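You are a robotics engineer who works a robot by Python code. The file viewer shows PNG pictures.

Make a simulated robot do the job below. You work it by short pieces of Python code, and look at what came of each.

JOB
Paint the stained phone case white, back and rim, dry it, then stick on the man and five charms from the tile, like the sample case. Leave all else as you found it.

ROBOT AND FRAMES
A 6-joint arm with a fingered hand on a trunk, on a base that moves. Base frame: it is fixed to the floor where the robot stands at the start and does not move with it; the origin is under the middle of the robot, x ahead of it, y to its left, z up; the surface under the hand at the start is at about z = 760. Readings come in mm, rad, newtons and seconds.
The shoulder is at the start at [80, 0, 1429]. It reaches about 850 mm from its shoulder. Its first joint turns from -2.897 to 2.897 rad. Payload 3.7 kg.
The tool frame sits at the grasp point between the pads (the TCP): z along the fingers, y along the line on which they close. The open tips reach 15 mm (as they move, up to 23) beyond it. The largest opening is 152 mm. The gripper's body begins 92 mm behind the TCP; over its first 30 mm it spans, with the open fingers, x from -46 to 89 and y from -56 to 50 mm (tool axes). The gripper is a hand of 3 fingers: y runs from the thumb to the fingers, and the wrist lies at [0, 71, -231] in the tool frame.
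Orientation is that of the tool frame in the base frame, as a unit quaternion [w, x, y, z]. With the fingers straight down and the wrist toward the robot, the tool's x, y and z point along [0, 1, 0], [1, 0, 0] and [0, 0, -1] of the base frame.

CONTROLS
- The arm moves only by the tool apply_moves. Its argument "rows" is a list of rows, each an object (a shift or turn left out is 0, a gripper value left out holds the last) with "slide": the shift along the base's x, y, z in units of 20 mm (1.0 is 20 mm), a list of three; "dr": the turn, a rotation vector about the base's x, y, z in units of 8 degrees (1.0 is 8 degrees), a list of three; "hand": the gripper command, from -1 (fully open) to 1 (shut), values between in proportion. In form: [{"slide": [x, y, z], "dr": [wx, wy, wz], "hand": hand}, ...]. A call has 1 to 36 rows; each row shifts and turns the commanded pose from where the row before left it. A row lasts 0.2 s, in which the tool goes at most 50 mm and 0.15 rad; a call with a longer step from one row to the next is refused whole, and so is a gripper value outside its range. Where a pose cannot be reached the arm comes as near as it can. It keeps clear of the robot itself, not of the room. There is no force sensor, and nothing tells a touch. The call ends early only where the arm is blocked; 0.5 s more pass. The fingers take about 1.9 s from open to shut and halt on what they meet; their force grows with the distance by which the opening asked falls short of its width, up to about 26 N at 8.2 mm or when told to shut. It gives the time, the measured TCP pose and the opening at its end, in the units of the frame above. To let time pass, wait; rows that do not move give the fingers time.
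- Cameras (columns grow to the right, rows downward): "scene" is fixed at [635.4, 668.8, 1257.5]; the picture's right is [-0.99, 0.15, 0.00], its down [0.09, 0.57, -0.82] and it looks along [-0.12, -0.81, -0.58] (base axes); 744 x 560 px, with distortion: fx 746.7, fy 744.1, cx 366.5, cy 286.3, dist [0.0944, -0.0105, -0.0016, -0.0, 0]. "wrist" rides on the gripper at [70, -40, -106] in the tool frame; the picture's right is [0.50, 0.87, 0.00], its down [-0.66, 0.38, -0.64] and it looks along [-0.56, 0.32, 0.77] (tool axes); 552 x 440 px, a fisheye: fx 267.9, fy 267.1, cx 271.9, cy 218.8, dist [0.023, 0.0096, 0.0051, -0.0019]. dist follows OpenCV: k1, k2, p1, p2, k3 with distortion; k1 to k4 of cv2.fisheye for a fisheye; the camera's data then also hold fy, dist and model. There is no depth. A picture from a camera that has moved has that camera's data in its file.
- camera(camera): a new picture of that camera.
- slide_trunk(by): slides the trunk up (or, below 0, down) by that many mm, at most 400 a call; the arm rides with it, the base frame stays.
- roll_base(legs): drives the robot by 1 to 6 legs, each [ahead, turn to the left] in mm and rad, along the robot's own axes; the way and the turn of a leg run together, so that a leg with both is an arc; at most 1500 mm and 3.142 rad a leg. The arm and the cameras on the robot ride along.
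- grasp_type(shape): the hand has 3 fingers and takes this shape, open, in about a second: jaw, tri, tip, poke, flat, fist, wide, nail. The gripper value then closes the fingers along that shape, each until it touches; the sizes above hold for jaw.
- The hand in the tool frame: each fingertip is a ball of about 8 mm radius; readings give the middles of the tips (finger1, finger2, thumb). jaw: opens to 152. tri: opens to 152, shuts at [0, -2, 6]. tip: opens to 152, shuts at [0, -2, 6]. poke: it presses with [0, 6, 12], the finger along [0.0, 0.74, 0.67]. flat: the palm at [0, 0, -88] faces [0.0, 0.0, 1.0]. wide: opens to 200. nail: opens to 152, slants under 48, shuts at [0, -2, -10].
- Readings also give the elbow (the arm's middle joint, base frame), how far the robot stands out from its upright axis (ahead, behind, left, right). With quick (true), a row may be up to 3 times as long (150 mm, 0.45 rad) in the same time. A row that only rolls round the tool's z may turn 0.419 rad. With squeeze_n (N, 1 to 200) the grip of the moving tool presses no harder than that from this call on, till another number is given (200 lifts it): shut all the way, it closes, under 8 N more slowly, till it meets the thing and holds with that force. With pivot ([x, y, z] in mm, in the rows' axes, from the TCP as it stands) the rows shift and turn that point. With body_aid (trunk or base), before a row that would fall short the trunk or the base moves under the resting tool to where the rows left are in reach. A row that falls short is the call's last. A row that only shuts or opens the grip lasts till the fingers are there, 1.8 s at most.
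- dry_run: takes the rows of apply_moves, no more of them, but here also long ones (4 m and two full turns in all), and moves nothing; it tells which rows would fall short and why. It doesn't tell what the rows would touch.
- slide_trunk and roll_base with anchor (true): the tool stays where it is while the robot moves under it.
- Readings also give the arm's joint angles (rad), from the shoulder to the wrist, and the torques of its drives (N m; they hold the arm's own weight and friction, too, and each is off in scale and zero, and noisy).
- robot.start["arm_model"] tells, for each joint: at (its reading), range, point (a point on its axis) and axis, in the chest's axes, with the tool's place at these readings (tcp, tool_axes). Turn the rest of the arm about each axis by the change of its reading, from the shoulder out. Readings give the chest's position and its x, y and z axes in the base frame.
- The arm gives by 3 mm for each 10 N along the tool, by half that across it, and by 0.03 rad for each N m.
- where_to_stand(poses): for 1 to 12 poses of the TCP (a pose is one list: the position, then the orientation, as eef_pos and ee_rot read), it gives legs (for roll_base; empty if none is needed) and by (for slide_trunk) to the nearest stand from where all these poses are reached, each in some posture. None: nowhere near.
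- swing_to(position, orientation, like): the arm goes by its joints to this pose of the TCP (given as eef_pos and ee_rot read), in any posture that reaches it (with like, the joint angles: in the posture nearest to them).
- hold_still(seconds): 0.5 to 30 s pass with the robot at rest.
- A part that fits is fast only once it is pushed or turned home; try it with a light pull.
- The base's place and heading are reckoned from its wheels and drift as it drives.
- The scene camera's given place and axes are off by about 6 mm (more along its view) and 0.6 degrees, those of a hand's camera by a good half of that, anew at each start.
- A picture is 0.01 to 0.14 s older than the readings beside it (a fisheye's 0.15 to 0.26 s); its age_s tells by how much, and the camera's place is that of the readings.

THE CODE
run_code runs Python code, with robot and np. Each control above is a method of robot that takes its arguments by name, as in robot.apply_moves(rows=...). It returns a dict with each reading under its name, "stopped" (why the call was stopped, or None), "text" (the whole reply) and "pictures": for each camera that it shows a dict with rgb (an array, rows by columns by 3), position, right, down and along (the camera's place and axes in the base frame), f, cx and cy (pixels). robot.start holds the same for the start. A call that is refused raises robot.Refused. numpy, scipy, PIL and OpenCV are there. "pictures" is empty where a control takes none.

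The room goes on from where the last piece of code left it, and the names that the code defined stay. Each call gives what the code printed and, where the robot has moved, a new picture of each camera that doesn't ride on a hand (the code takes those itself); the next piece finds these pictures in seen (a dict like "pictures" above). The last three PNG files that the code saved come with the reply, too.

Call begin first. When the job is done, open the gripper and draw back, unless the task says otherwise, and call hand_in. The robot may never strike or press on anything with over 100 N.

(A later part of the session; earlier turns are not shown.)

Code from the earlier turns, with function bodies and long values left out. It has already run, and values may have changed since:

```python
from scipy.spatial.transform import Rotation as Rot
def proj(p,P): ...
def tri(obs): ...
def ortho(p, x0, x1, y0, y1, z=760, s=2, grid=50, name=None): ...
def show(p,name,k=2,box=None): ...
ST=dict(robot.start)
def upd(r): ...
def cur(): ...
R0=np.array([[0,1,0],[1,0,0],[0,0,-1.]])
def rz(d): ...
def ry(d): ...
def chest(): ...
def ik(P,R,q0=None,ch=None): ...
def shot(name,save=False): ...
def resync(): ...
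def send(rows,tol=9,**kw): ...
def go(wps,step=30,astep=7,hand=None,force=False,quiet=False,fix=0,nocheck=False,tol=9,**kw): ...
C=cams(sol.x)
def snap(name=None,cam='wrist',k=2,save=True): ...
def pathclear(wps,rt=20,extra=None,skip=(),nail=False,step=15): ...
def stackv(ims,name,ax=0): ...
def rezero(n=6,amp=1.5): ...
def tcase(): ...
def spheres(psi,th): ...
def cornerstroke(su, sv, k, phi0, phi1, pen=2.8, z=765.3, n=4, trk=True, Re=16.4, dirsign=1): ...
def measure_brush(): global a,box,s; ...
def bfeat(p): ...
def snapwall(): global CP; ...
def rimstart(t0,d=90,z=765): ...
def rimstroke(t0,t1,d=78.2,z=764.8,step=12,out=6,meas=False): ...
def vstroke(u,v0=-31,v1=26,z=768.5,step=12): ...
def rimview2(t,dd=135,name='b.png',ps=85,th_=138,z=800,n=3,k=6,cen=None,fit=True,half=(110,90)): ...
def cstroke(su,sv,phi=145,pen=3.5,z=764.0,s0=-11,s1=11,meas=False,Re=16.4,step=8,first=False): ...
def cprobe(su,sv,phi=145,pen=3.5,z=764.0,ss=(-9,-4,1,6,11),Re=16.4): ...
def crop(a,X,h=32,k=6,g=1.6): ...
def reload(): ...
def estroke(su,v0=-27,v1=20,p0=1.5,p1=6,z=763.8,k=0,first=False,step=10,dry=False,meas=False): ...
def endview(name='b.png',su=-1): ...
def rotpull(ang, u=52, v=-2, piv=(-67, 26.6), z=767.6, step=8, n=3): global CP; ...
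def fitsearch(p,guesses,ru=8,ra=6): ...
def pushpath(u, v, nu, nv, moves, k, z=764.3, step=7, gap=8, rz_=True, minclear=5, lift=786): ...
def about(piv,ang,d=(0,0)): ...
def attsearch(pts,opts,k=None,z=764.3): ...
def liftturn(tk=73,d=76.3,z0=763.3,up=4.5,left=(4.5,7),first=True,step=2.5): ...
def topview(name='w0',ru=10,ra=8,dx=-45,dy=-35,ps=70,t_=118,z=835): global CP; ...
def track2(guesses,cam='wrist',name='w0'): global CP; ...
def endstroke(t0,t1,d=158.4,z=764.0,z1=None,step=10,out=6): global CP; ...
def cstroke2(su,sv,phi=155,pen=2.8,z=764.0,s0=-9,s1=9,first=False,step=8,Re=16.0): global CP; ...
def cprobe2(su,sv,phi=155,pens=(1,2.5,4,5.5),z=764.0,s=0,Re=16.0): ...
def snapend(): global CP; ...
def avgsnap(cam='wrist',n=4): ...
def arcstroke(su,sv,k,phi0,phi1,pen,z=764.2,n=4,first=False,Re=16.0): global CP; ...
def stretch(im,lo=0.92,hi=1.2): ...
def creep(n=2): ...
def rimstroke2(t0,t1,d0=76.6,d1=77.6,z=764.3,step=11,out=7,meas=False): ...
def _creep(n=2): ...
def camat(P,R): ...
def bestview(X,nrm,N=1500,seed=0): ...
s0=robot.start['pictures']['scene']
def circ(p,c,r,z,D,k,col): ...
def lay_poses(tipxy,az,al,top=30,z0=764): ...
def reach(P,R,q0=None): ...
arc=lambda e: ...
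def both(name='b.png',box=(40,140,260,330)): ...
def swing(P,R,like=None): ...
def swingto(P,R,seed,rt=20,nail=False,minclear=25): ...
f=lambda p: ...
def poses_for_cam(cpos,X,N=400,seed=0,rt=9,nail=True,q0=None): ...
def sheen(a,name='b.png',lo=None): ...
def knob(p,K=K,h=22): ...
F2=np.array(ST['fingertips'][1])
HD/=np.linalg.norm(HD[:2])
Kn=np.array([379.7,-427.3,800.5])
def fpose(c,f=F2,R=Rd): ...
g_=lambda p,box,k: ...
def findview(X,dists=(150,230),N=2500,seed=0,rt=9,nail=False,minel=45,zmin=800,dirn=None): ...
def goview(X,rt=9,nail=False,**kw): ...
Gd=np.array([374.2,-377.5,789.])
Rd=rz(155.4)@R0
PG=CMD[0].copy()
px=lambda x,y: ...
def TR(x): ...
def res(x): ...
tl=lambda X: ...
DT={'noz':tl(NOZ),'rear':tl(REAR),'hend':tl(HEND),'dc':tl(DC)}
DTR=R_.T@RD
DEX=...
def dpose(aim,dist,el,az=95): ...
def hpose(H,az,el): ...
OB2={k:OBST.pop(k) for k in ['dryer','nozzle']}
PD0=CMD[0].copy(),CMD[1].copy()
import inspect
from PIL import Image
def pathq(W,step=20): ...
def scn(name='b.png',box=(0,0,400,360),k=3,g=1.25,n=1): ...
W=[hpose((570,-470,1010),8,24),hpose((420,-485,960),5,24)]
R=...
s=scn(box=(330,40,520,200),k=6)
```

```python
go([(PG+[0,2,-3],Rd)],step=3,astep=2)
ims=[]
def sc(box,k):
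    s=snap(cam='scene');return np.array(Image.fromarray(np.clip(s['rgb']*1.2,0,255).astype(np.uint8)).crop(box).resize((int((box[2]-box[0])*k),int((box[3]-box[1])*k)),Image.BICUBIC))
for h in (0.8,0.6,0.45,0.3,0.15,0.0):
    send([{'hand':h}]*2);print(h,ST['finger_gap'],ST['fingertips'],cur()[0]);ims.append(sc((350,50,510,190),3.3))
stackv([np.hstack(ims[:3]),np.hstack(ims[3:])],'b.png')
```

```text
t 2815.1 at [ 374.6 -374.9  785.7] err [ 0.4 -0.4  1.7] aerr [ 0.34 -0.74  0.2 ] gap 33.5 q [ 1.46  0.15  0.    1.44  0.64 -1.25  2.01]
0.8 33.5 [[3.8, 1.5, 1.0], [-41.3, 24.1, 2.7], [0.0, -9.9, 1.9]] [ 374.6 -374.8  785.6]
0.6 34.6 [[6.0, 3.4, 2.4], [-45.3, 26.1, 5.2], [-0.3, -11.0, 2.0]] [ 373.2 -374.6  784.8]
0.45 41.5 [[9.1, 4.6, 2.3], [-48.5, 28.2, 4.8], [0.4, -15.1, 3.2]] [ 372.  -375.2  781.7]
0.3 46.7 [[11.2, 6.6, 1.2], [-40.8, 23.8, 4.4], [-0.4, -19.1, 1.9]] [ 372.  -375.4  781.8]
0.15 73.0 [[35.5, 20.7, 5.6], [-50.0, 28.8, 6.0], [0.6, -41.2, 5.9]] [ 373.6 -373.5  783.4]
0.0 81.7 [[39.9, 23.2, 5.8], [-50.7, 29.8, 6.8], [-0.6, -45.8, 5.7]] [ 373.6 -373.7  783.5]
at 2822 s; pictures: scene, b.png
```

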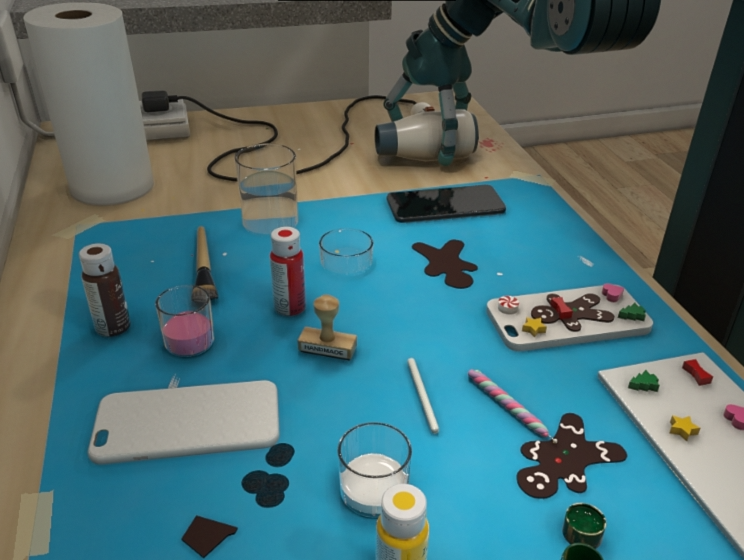

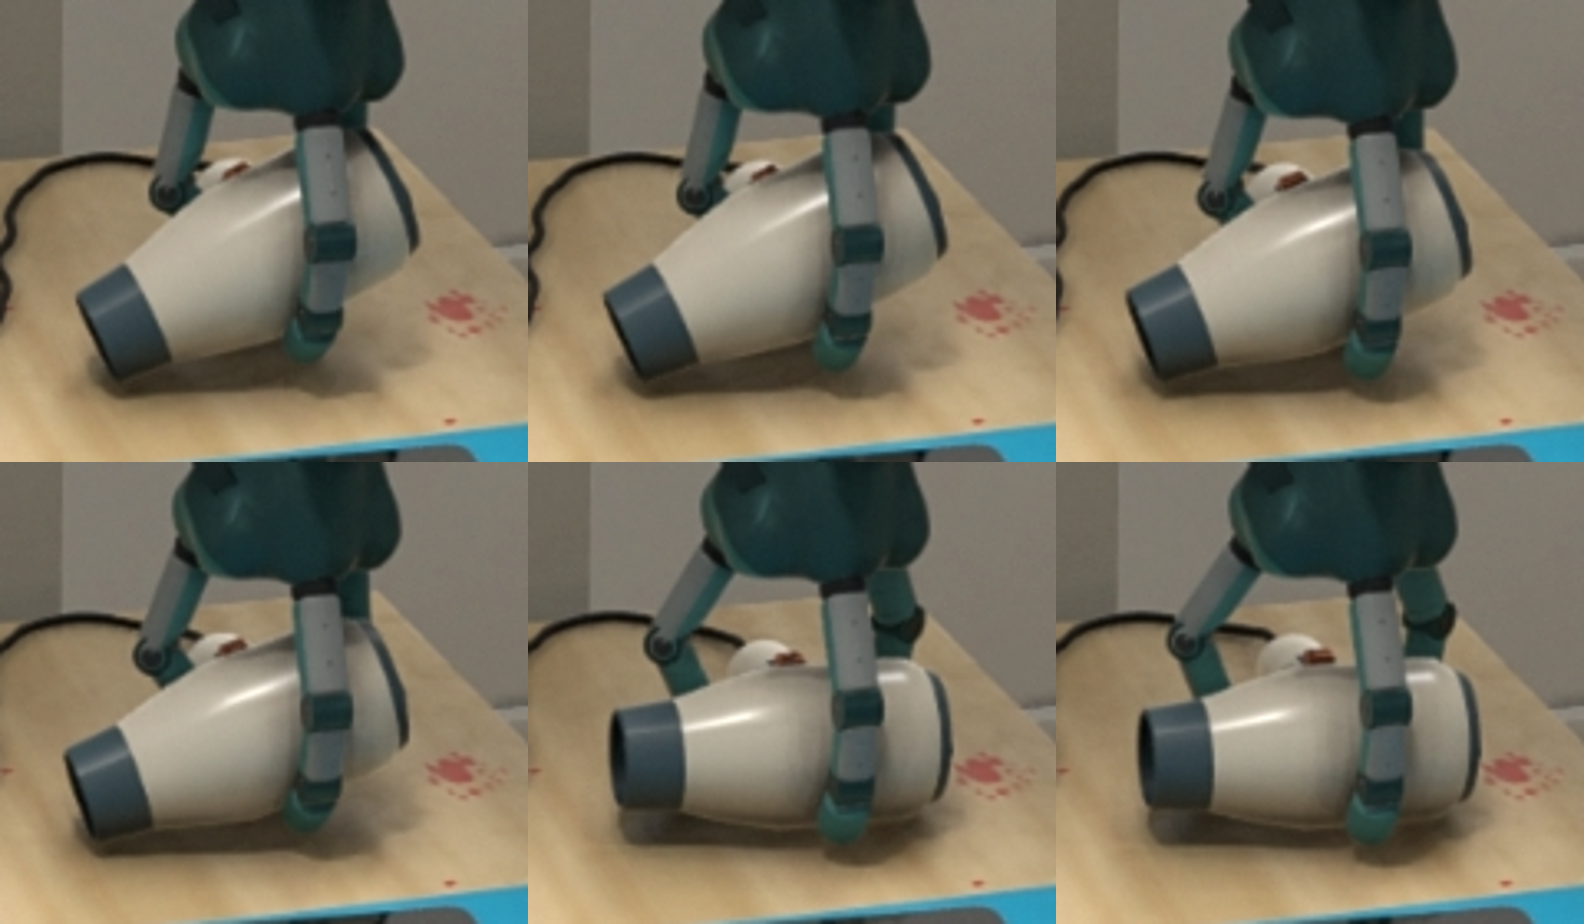

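```python
send([{'hand':-0.4}]*2);send([{'hand':-0.9}]*2)
go([(PG+[0,2,110],Rd)],step=10)
a=shot('dk0');s=avgsnap('scene',2)
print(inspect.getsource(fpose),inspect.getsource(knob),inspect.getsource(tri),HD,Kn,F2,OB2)
stackv([np.array(Image.fromarray(x['rgb']).crop((300,60,520,200)).resize((770,490),Image.BICUBIC)) for x in (s0,s)],'b.png',1);show(a,'a.png',2)
```

```text
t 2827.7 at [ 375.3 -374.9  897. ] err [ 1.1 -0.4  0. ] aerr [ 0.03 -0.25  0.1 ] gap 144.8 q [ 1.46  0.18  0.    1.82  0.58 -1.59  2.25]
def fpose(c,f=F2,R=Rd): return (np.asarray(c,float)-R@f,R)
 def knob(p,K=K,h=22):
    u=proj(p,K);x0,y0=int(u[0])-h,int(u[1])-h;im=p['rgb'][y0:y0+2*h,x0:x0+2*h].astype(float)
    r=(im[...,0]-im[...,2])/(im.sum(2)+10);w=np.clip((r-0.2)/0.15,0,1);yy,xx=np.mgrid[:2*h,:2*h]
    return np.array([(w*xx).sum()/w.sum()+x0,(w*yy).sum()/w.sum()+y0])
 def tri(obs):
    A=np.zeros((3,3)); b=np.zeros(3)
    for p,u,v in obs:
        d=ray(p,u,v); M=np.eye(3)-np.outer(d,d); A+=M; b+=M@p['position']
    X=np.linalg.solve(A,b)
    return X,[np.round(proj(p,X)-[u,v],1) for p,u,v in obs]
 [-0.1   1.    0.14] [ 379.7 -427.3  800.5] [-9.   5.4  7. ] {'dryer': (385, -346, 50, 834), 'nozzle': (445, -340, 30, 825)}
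at 2828 s; pictures: scene, b.png, a.png
```

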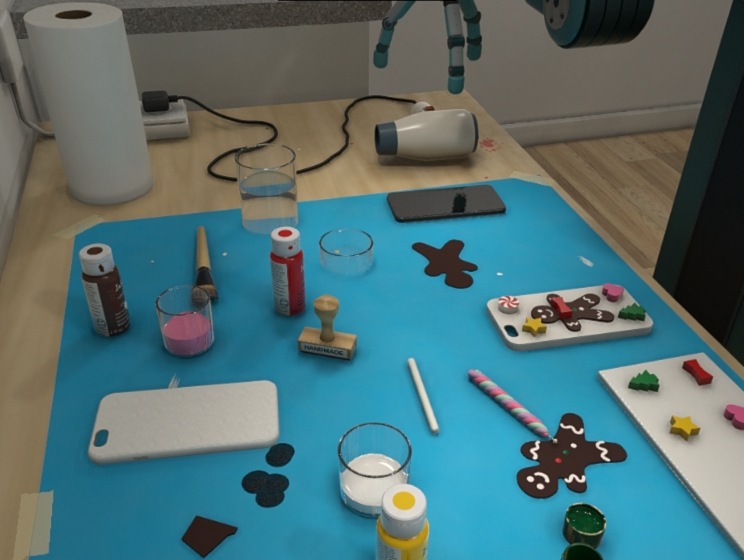

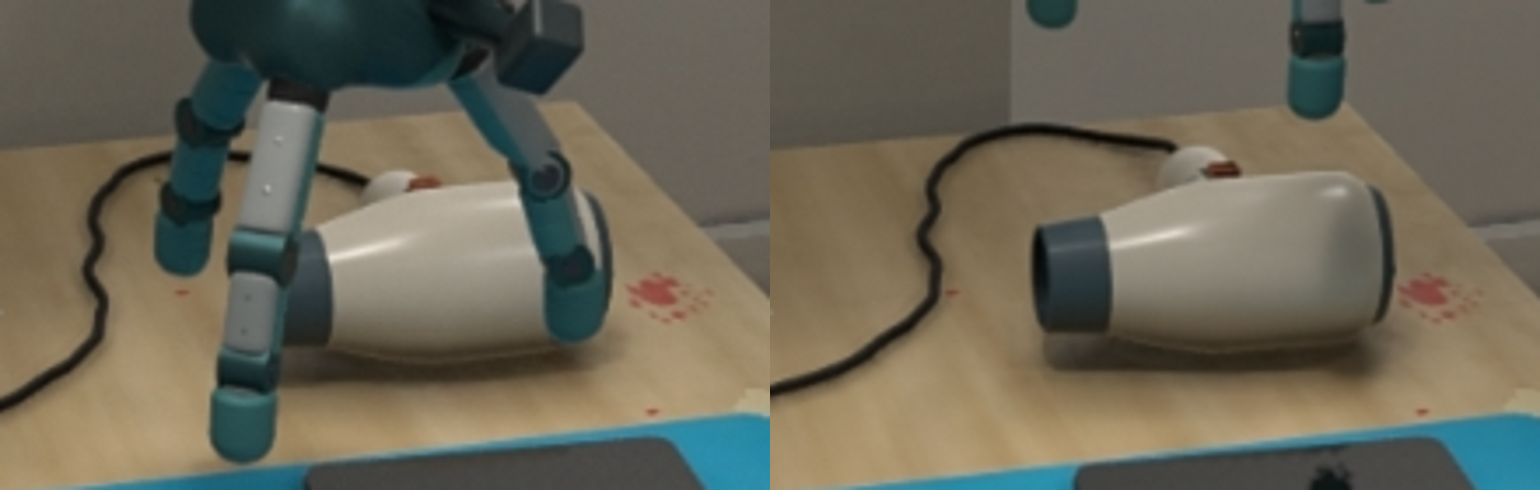

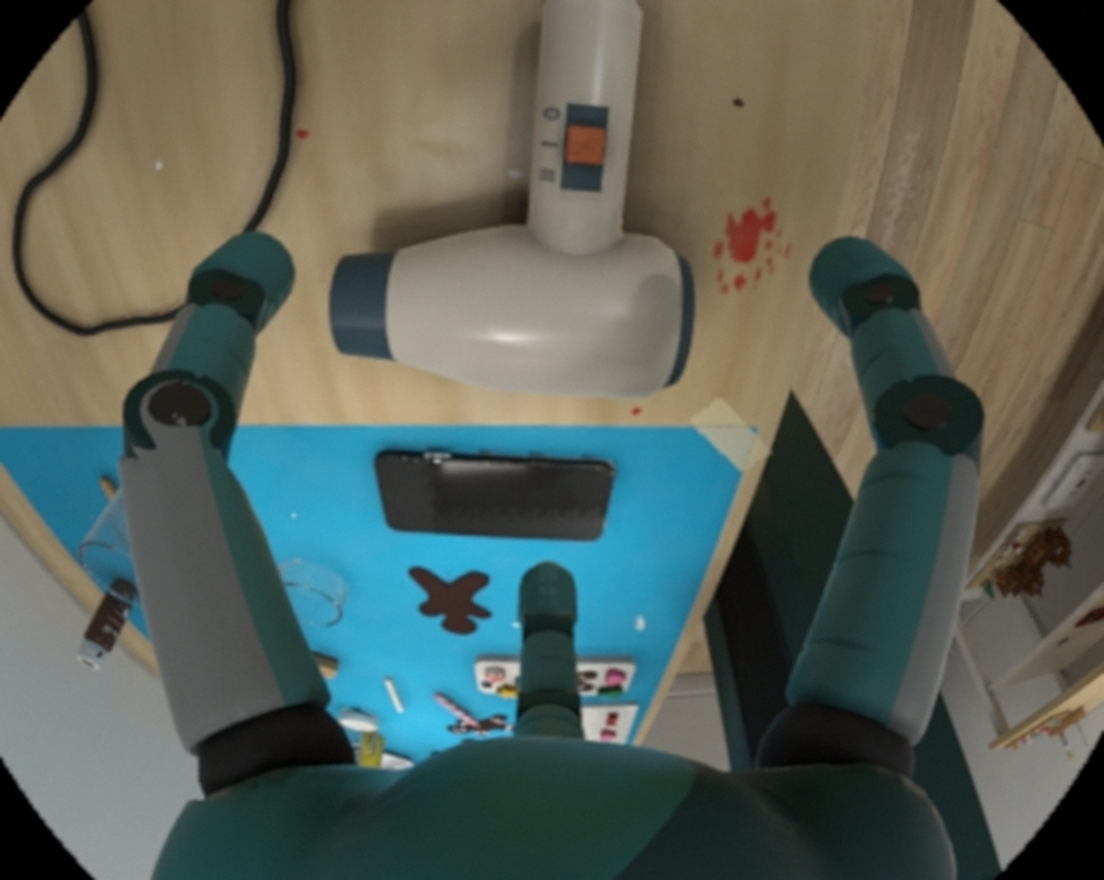

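```python
send([{'hand':1.0}]*2,squeeze_n=12)
obs=[]
for i,P in enumerate([(375,-375,880),(335,-385,870),(410,-380,870),(372,-345,880)]):
    go([(np.array(P,float),Rd)],step=15,quiet=True);a=shot('dk%d'%(i+1));u=knob(a,np.array([368,-427,800.5]),h=26);obs.append((a,u[0],u[1]))
K2,res=tri(obs);print(K2,res)
stackv([crop(o[0],K2,40,5,1.3) for o in obs],'b.png',1)
print(ST['fingertips'])
```

```text
[ 366.19 -428.94  809.82] [array([-0.7,  0.5]), array([0.5, 1.9]), array([-0. , -1.3]), array([ 0.4, -1.1])]
[[5.3, 3.7, 6.2], [-6.4, 3.0, 7.5], [0.5, -5.8, 6.6]]
at 2841 s; pictures: scene, b.png
```

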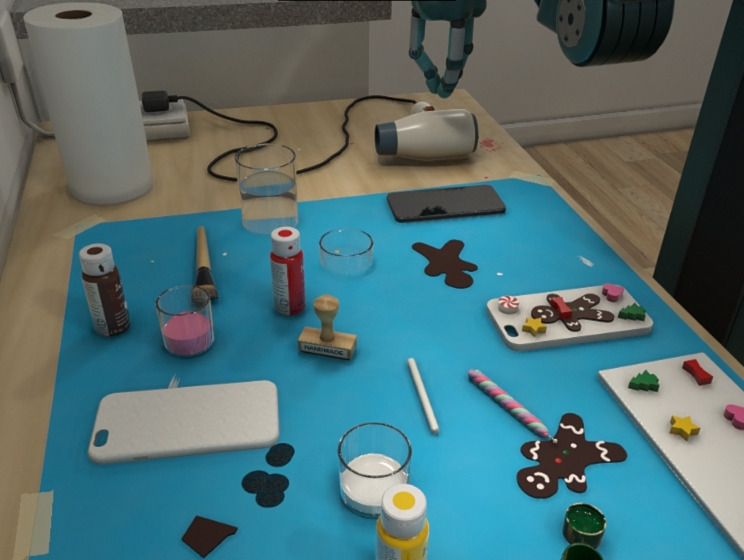

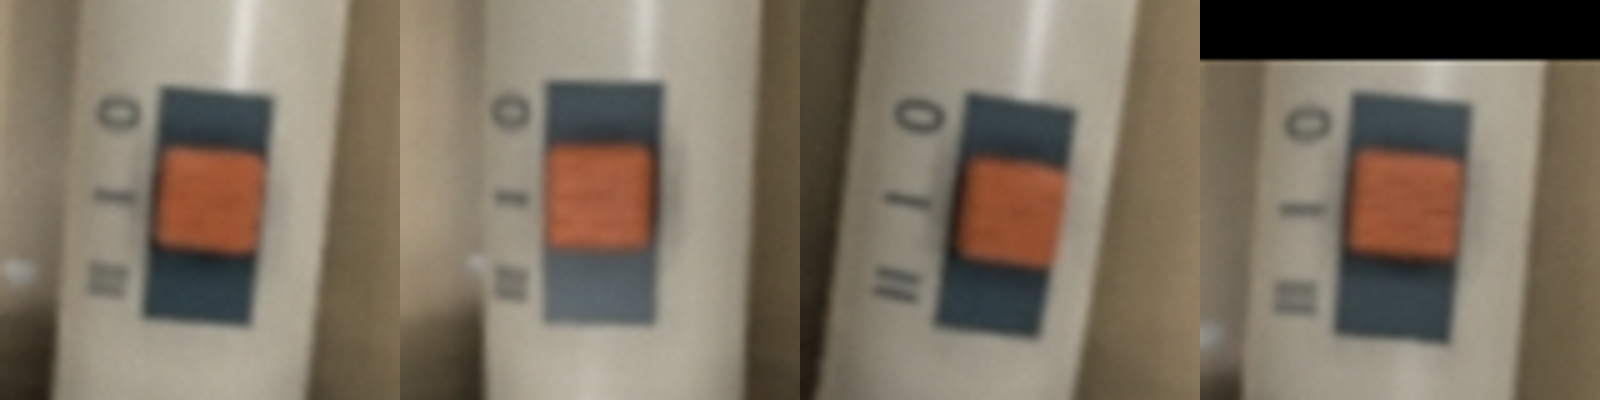

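```python
for i,P in enumerate([(310,-420,865),(290,-450,860),(370,-470,850),(440,-450,860),(430,-410,865),(366,-425,850)]):
    pc=pathclear([(np.array(P,float),Rd)],20);
    go([(np.array(P,float),Rd)],step=15,quiet=True);a=shot('dk%d'%(i+5))
    u=knob(a,K2,h=28);obs.append((a,u[0],u[1]));print(P,pc[:2],u)
K2,res=tri(obs);print(K2,res)
stackv([np.hstack([crop(o[0],K2,50,5,1.3) for o in obs[4:7]]),np.hstack([crop(o[0],K2,50,5,1.3) for o in obs[7:]])],'b.png',0)
```

```text
(310, -420, 865) ((np.float64(248.6), 'water', 19, array([ 363., -356.,  878.])), np.float64(0.0)) [191.85 139.31]
(290, -450, 860) ((np.float64(315.2), 'dish', 22, array([ 303., -430.,  863.])), np.float64(0.0)) [165.11 179.28]
code284:8: RuntimeWarning: invalid value encountered in scalar divide
  return np.array([(w*xx).sum()/w.sum()+x0,(w*yy).sum()/w.sum()+y0])
(370, -470, 850) ((np.float64(305.6), 'water', 14, array([ 370., -470.,  850.])), np.float64(0.0)) [nan nan]
(440, -450, 860) ((np.float64(243.9), 'water', 14, array([ 440., -450.,  860.])), np.float64(0.0)) [367.   193.51]
(430, -410, 865) ((np.float64(223.9), 'water', 14, array([ 430., -410.,  865.])), np.float64(0.0)) [366.92 143.37]
(366, -425, 850) ((np.float64(234.8), 'water', 14, array([ 417., -413.,  862.])), np.float64(0.0)) [272.92 162.59]
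[nan nan nan] [array([nan, nan]), array([nan, nan]), array([nan, nan]), array([nan, nan]), array([nan, nan]), array([nan, nan]), array([nan, nan]), array([nan, nan]), array([nan, nan]), array([nan, nan])]
Traceback (most recent call last):
  File "code321", line 6, in <module>
    stackv([np.hstack([crop(o[0],K2,50,5,1.3) for o in obs[4:7]]),np.hstack([crop(o[0],K2,50,5,1.3) for o in obs[7:]])],'b.png',0)
                       ~~~~^^^^^^^^^^^^^^^^^^
  File "code197", line 2, in crop
    u=proj(a,X);x0,y0=int(u[0])-h,int(u[1])-h
                      ~~~^^^^^^
ValueError: cannot convert float NaN to integer
at 2852 s; pictures: scene
```

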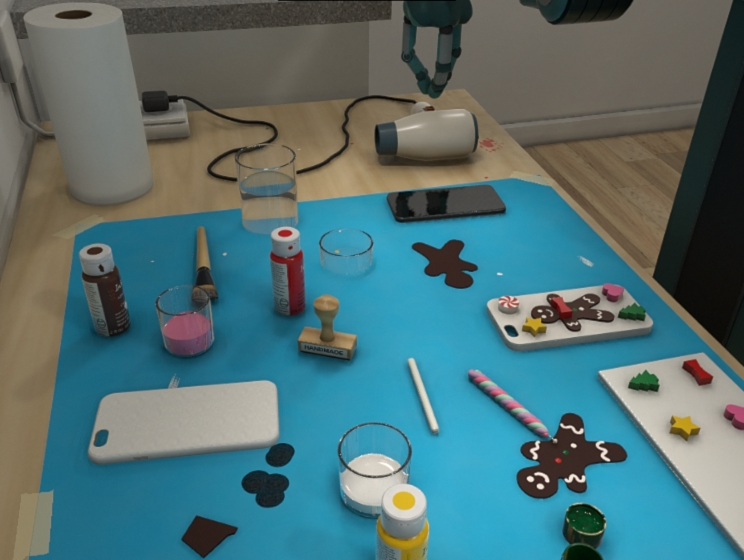

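```python
K2=np.array([366,-429,805.])
stackv([np.hstack([crop(o[0],K2,50,5,1.3) for o in obs[4:7]]),np.hstack([crop(o[0],K2,50,5,1.3) for o in obs[7:]])],'b.png',0)
for sel in ([0,1,2,3,4,8,9],[0,1,2,3,4,5,7,8,9],[4,8,9]):
    print(tri([obs[i] for i in sel]))
```

```text
(array([ 366.01, -428.61,  805.92]), [array([-0.9,  0. ]), array([1.7, 1. ]), array([-1.3, -2.2]), array([ 0.1, -0.6]), array([0. , 0.2]), array([ 0.6, -1. ]), array([0.1, 2.5])])
(array([ 365.89, -428.36,  805.33]), [array([-0.8,  0.2]), array([1.9, 1.2]), array([-1.4, -2. ]), array([ 0.2, -0.2]), array([0.4, 0.2]), array([-1. , -1.2]), array([0.3, 0.6]), array([ 0.4, -1. ]), array([0.2, 2.4])])
(array([ 366.14, -428.54,  804.94]), [array([ 0.2, -0.3]), array([-0. , -1.5]), array([-0.2,  1.8])])
at 2852 s; pictures: b.png
```

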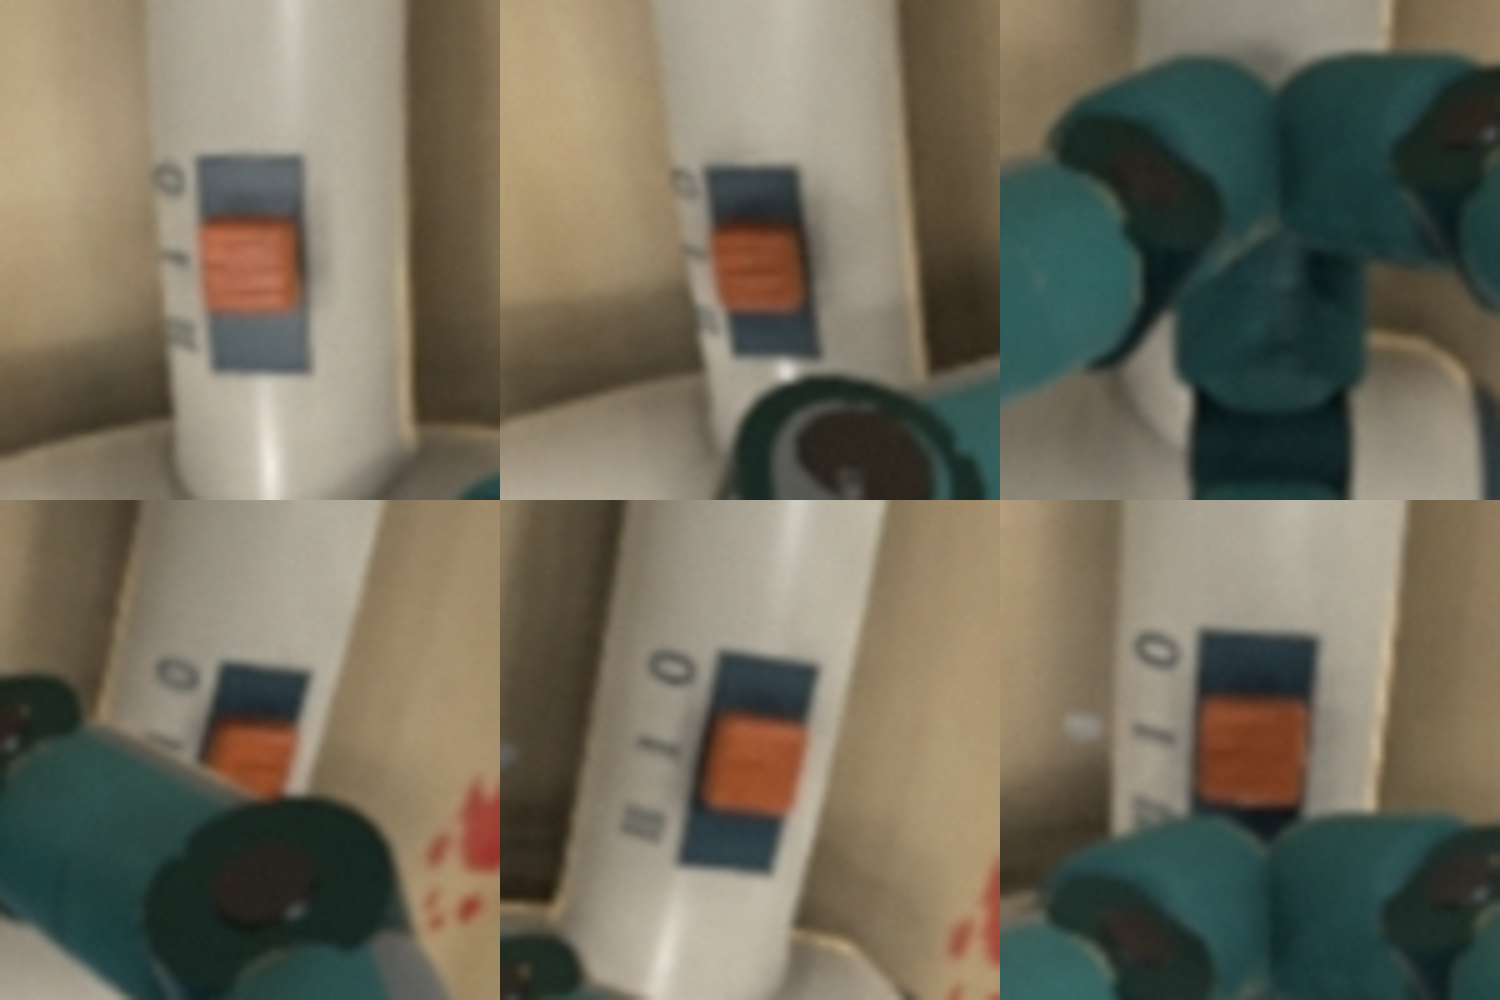

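```python
K2=np.array([366,-428.5,805.2])
ims=[ortho(C[k],320,420,-500,-360,802,5,20) for k in ('dk1','dk5','dk9')]
stackv(ims,'a.png',1)
az=93.5;HD2=np.array([np.cos(np.radians(az)),np.sin(np.radians(az)),0.14]);HD2/=np.linalg.norm(HD2)
Rs=Rot.from_rotvec(np.array([np.sin(np.radians(az)),-np.cos(np.radians(az)),0])*15,degrees=True).as_matrix()@rz(az+120)@R0
print(Rs[:,2], Rs@[6,3.5,6.5],Rs@[-6,3.5,6.5],Rs@[0,-7,6.5])
F1=np.array([6,3.5,6.5])
W=[(np.array([366,-425,880.]),Rd),fpose(K2+HD2*10+[0,0,60],F1,Rs),fpose(K2+HD2*10+[0,0,20],F1,Rs)]
print(pathclear(W,20))
go(W,step=12,astep=7);rezero(4)
a=shot('dk');show(a,'b.png',2)
```

```text
[-0.02  0.26 -0.97] [ 0.28 -5.02 -8.08] [-6.33  4.63 -5.39] [ 5.74  5.42 -5.37]
((np.float64(259.7), 'water', 19, array([ 365., -414.,  835.])), np.float64(2.0), array([ 1.49,  0.89,  0.  ,  0.24,  0.61, -1.74,  1.06]))
t 2856.0 at [ 365.  -412.   836.5] err [-0.12  1.6   1.84] aerr [-0.19 -0.1  -0.11] gap 0.1 q [ 1.49  0.91  0.    0.2   0.61 -1.72  1.04]
rezero [-0.47  2.45  0.66] [-0.18 -0.21 -0.12] sd [0.61 0.59 0.51]
at 2859 s; pictures: scene, a.png, b.png
```

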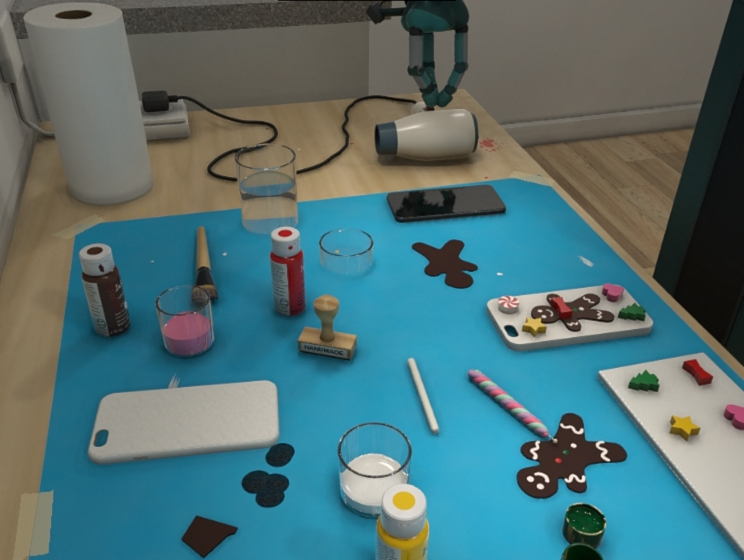

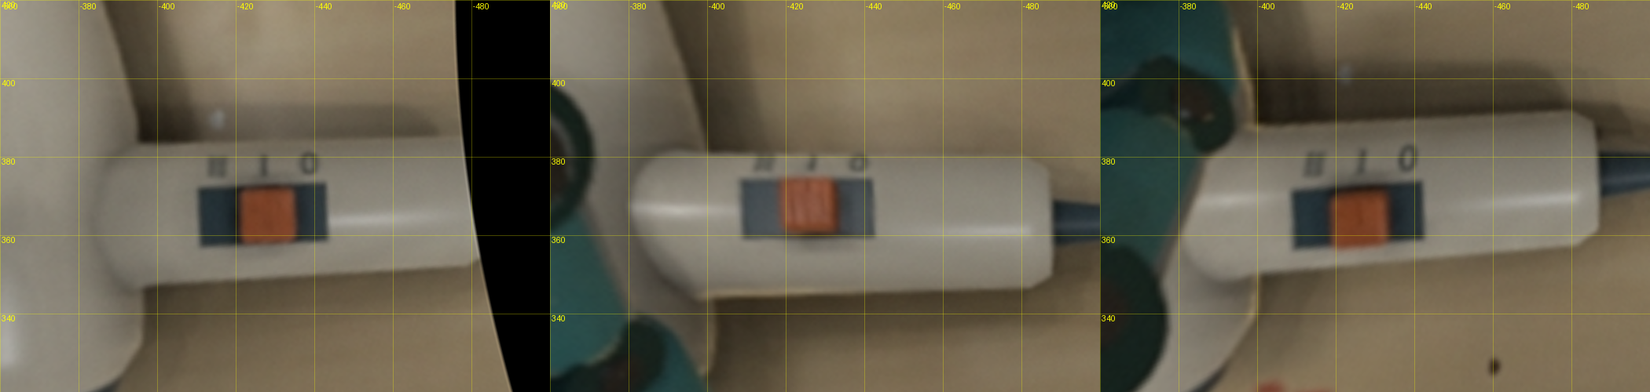

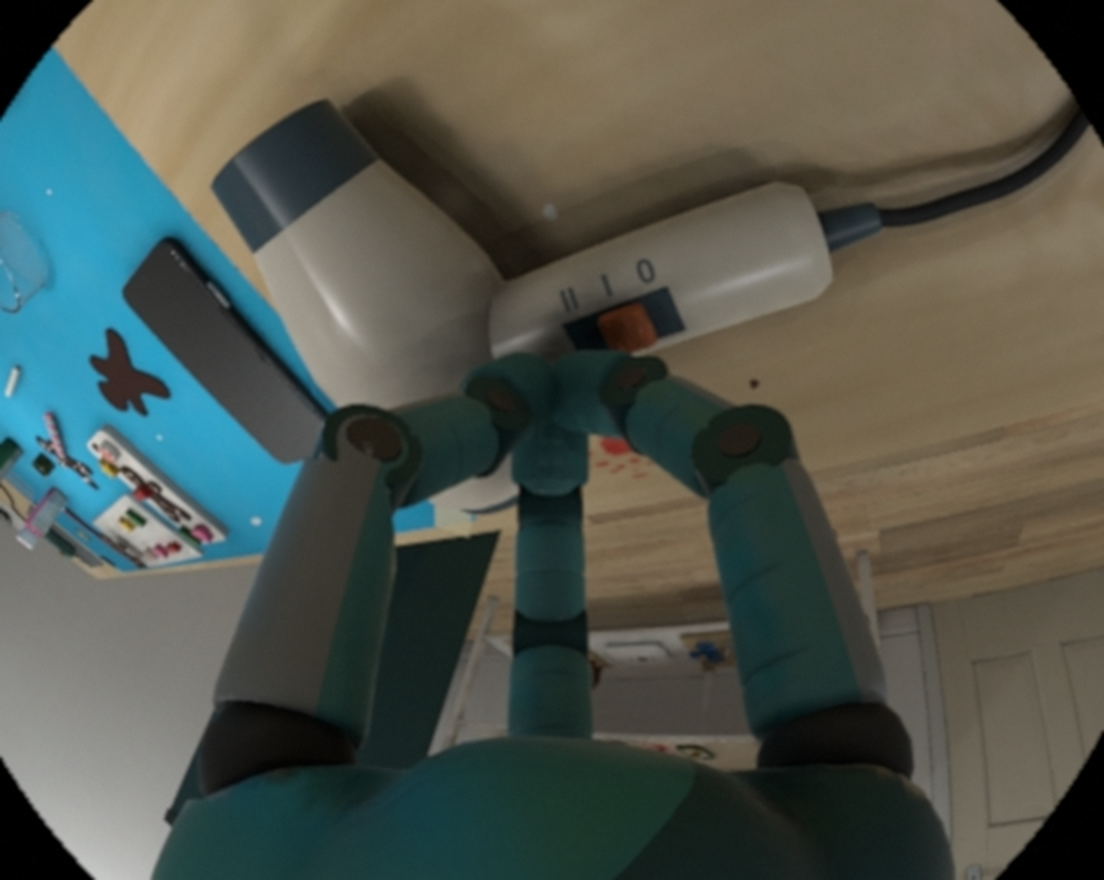

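```python
P,R=fpose(K2+HD2*10+[0,0,125],F1,Rs);go([(P,R)],step=20)
r=upd(robot.slide_trunk(by=-70));resync();print(cur()[0],chest()[0])
go([fpose(K2+HD2*11+[0,0,20],F1,Rs)],step=10);rezero(4)
go([fpose(K2+HD2*11+[0,0,12],F1,Rs)],step=4)
a=shot('dk');u=knob(a,K2,h=20);print(u,proj(a,K2))
stackv([crop(a,K2,60,8,1.6)],'b.png')
```

```text
Traceback (most recent call last):
  File "code324", line 1, in <module>
    P,R=fpose(K2+HD2*10+[0,0,125],F1,Rs);go([(P,R)],step=20)
                                         ~~^^^^^^^^^^^^^^^^^
  File "code31", line 9, in go
    if 'would fall short' in d and not force: raise Exception(d['would fall short'])
                                              ^^^^^^^^^^^^^^^^^^^^^^^^^^^^^^^^^^^^^^
Exception: row 3, 4, 5, 6 (row 3: joint 5 at its end (1 is at the shoulder); short by 10.0 mm and 0.0 rad; no clear posture reaches the last pose from here; with body_aid the robot looks for a place from which the rows are in reach)
at 2859 s; pictures: scene
```

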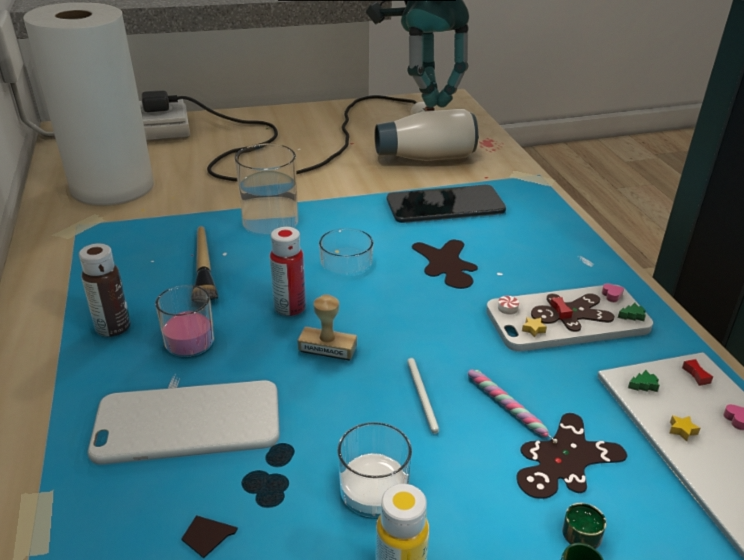

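```python
c,Rc=chest();print(c)
for tl in (0,5,8,12):
  Rt=Rot.from_rotvec(np.array([np.sin(np.radians(az)),-np.cos(np.radians(az)),0])*tl,degrees=True).as_matrix()@rz(az+120)@R0
  for dz in (0,-25,-50):
    o=[]
    for X in (K2+HD2*11+[0,0,40],K2+HD2*11+[0,0,6],K2-HD2*2+[0,0,6]):
        q,e=ik(*fpose(X,F1,Rt),ch=(c+[0,0,dz],Rc));o.append((round(e,1),np.round(q[[3,5]],2).tolist()))
    print(tl,dz,o)
```

```text
[ 190.    -0.9 1381.4]
0 0 [(np.float64(0.0), [1.2, -1.96]), (np.float64(0.0), [1.04, -1.85]), (np.float64(0.0), [0.94, -1.81])]
0 -25 [(np.float64(6.8), [1.28, -2.01]), (np.float64(0.0), [1.16, -1.94]), (np.float64(0.0), [1.07, -1.9])]
0 -50 [(np.float64(22.2), [1.35, -2.01]), (np.float64(1.1), [1.26, -2.01]), (np.float64(0.0), [1.17, -1.98])]
5 0 [(np.float64(0.0), [1.05, -1.98]), (np.float64(0.0), [0.87, -1.85]), (np.float64(0.0), [0.73, -1.8])]
5 -25 [(np.float64(10.5), [1.11, -2.01]), (np.float64(0.0), [1.0, -1.95]), (np.float64(0.0), [0.89, -1.9])]
5 -50 [(np.float64(26.8), [1.15, -2.01]), (np.float64(4.5), [1.1, -2.01]), (np.float64(0.0), [1.02, -1.99])]
8 0 [(np.float64(0.0), [0.94, -1.98]), (np.float64(0.0), [0.72, -1.84]), (np.float64(0.0), [0.52, -1.75])]
8 -25 [(np.float64(10.7), [0.98, -2.01]), (np.float64(0.0), [0.89, -1.94]), (np.float64(0.0), [0.75, -1.89])]
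8 -50 [(np.float64(27.0), [0.95, -2.01]), (np.float64(4.6), [0.98, -2.01]), (np.float64(0.0), [0.9, -1.99])]
12 0 [(np.float64(0.0), [0.76, -1.96]), (np.float64(0.0), [0.39, -1.75]), (np.float64(6.3), [0.24, -1.66])]
12 -25 [(np.float64(7.8), [0.81, -2.01]), (np.float64(0.0), [0.7, -1.92]), (np.float64(0.0), [0.46, -1.82])]
12 -50 [(np.float64(22.4), [0.68, -2.01]), (np.float64(2.1), [0.83, -2.01]), (np.float64(0.0), [0.71, -1.96])]
at 2859 s; pictures: none, as the robot has not moved
```

```python
Rs=Rot.from_rotvec(np.array([np.sin(np.radians(az)),-np.cos(np.radians(az)),0])*6,degrees=True).as_matrix()@rz(az+120)@R0
K2=np.array([366,-428,804.8])
go([fpose(K2+HD2*11+[0,0,22],F1,Rs)],step=5,astep=3);rezero(4)
go([fpose(K2+HD2*11.5+[0,0,11],F1,Rs)],step=4)
a=shot('dk');u=knob(a,K2,h=20);print(u,proj(a,K2))
ims=[crop(a,K2,60,6,1.7)]
go([fpose(K2+HD2*11.5+[0,0,6],F1,Rs)],step=2.5)
a=shot('dk');u=knob(a,K2,h=20);print(u,proj(a,K2),ST['fingertips'])
ims.append(crop(a,K2,60,6,1.7))
stackv(ims,'b.png',1)
```

```text
t 2860.4 at [ 364.7 -411.9  836.5] err [-0.29 -0.99  0.98] aerr [ 0.07  0.02 -0.02] gap 0.1 q [ 1.49  0.59  0.    0.9   0.64 -1.91  1.19]
rezero [-0.59 -0.82 -0.87] [ 0.23  0.07 -0.01] sd [0.12 0.54 0.69]
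t 2863.6 at [ 364.2 -411.8  823.8] err [-0.76 -1.39 -0.78] aerr [-0.23  0.19 -0.06] gap 0.1 q [ 1.49  0.59  0.    0.86  0.63 -1.87  1.16]
[305.52 169.58] [303.44 173.48]
t 2865.2 at [ 365.  -412.1  819.7] err [ 0.04 -1.69  0.12] aerr [-0.23  0.19 -0.06] gap 0.1 q [ 1.49  0.6   0.    0.82  0.62 -1.85  1.14]
[308.25 169.69] [303.44 179.89] [[5.3, 3.7, 6.2], [-6.4, 3.0, 7.5], [0.5, -5.8, 6.6]]
at 2866 s; pictures: scene, b.png
```

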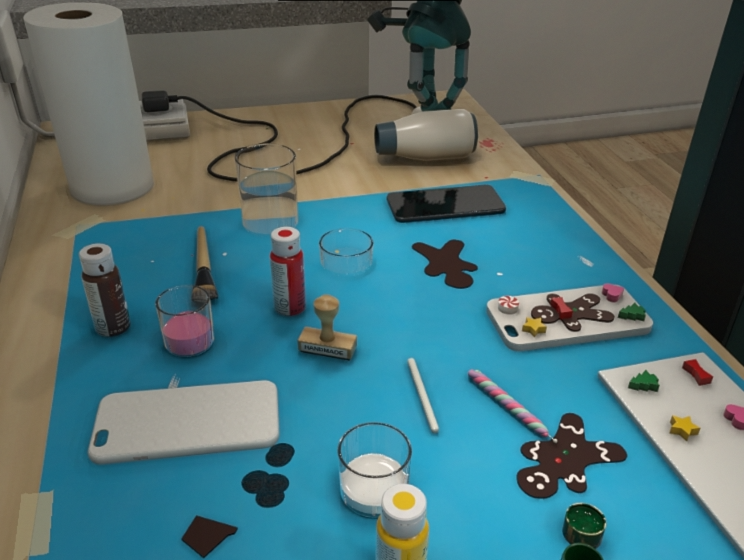

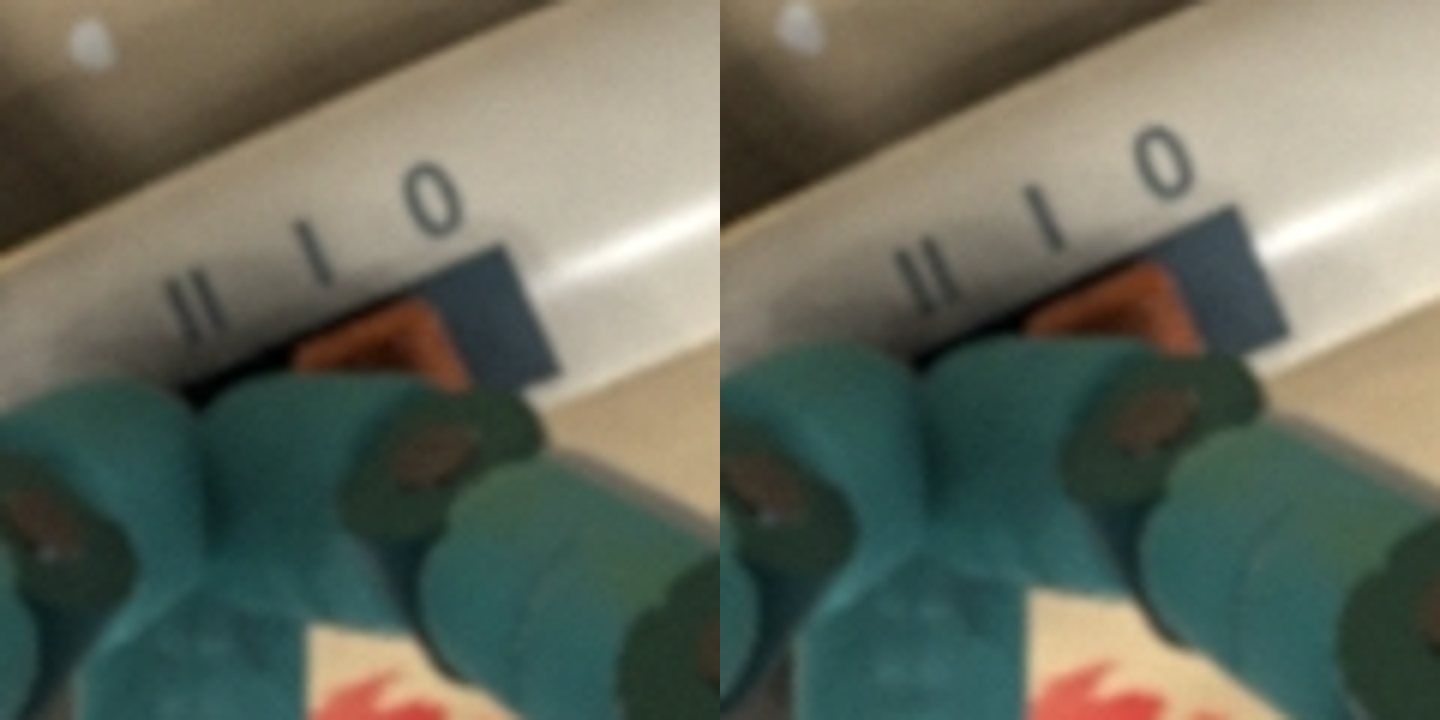

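```python
ims=[]
for d,h in ((11.5,3.5),(8,3),(4.5,3),(1,3)):
    go([fpose(K2+HD2*d+[0,0,h],F1,Rs)],step=2)
    a=shot('dk');ims.append(crop(a,K2,60,6,1.7))
stackv([np.hstack(ims[:2]),np.hstack(ims[2:])],'b.png',0)
```

```text
t 2866.2 at [ 365.1 -412.   819.5] err [ 0.14 -1.59  2.42] aerr [-0.23  0.19 -0.06] gap 0.1 q [ 1.49  0.6   0.    0.81  0.62 -1.84  1.14]
t 2867.4 at [ 366.2 -414.8  819.1] err [ 1.03 -0.93  3.  ] aerr [-0.08 -0.03  0.08] gap 0.1 q [ 1.49  0.62  0.    0.77  0.62 -1.83  1.13]
t 2868.6 at [ 365.4 -417.2  817.9] err [0.02 0.13 2.29] aerr [-0.08 -0.03  0.08] gap 0.1 q [ 1.49  0.64  0.    0.73  0.62 -1.81  1.11]
t 2869.8 at [ 364.4 -421.   817.6] err [-1.19 -0.21  2.47] aerr [-0.02  0.08 -0.07] gap 0.1 q [ 1.49  0.66  0.    0.69  0.62 -1.8   1.1 ]
at 2870 s; pictures: scene, b.png
```

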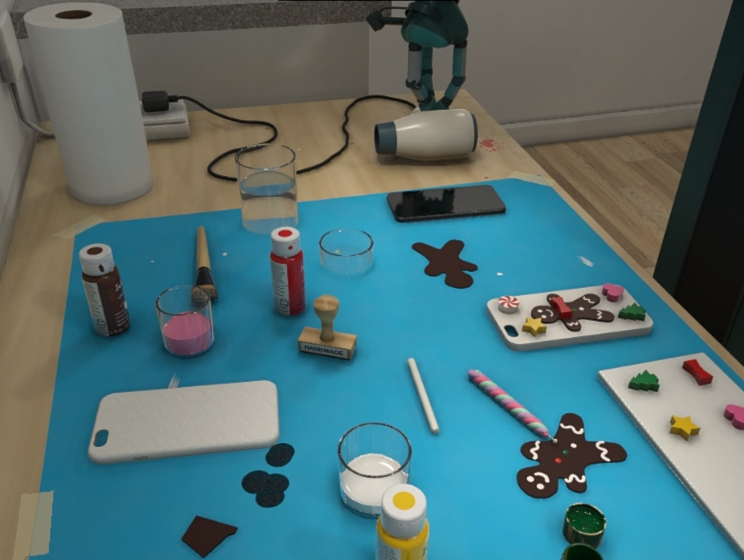

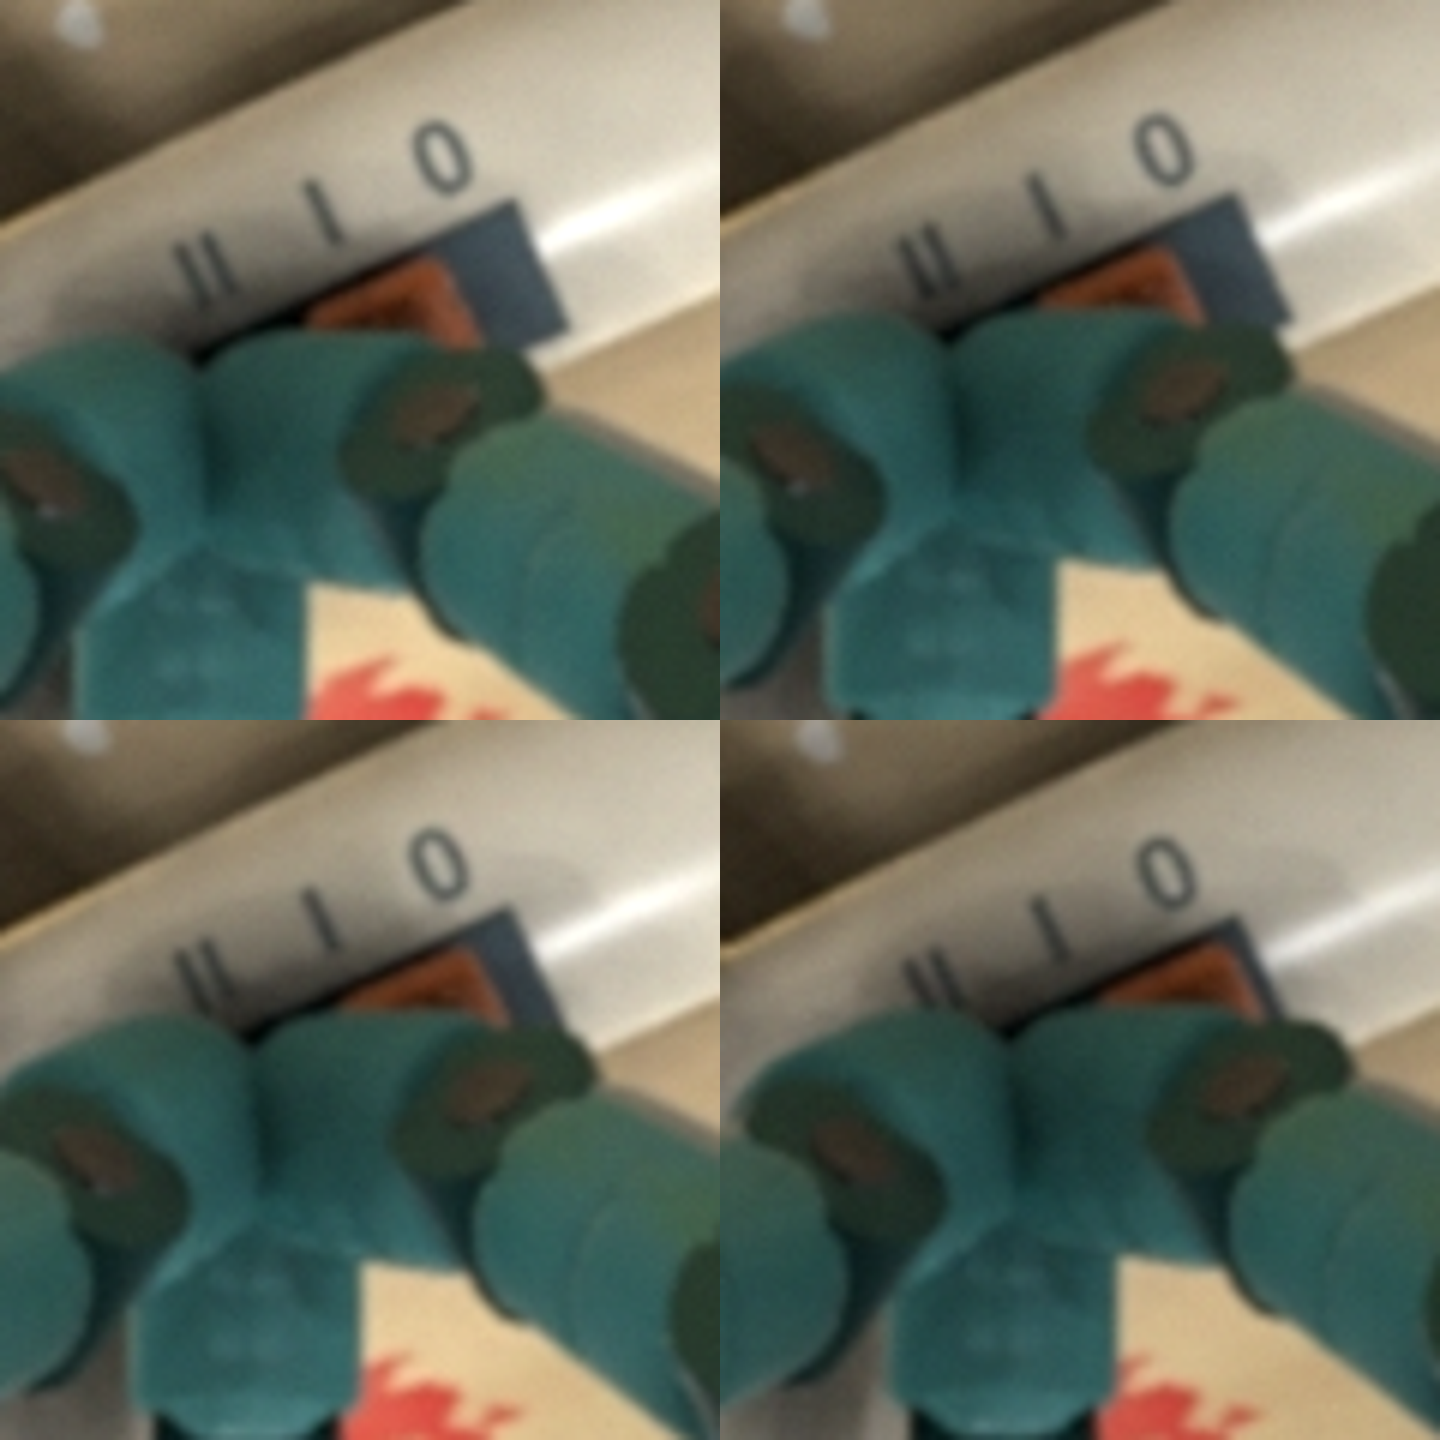

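```python
go([fpose(K2+HD2*(-1.5)+[0,0,3.5],F1,Rs)],step=2)
go([fpose(K2+HD2*(-1.5)+[0,0,14],F1,Rs)],step=3)
go([fpose(K2+HD2*5+[0,0,40],F1,Rs)],step=8)
go([(np.array([372,-400,865.]),Rd)],step=15)
a=shot('dkoff');stackv([crop(a,K2,70,7,1.4)],'b.png')
```

```text
t 2871.0 at [ 366.8 -422.5  817.3] err [1.06 0.76 2.02] aerr [ 0.13  0.12 -0.06] gap 0.1 q [ 1.49  0.67  0.    0.67  0.61 -1.79  1.1 ]
t 2872.0 at [ 365.7 -425.1  824.8] err [-0.04 -1.84 -0.98] aerr [-0.23  0.19 -0.16] gap 0.1 q [ 1.49  0.66  0.    0.73  0.62 -1.82  1.12]
t 2873.4 at [ 365.4 -418.   852.9] err [ 0.05 -1.16  0.22] aerr [-0.23  0.19 -0.16] gap 0.1 q [ 1.49  0.59  0.    0.96  0.65 -1.96  1.23]
t 2875.6 at [ 372.6 -400.4  864.9] err [ 0.6 -0.4 -0.1] aerr [-0.25 -0.03 -0.15] gap 0.1 q [ 1.47  0.23  0.    1.63  0.59 -1.47  2.16]
at 2876 s; pictures: scene, b.png
```

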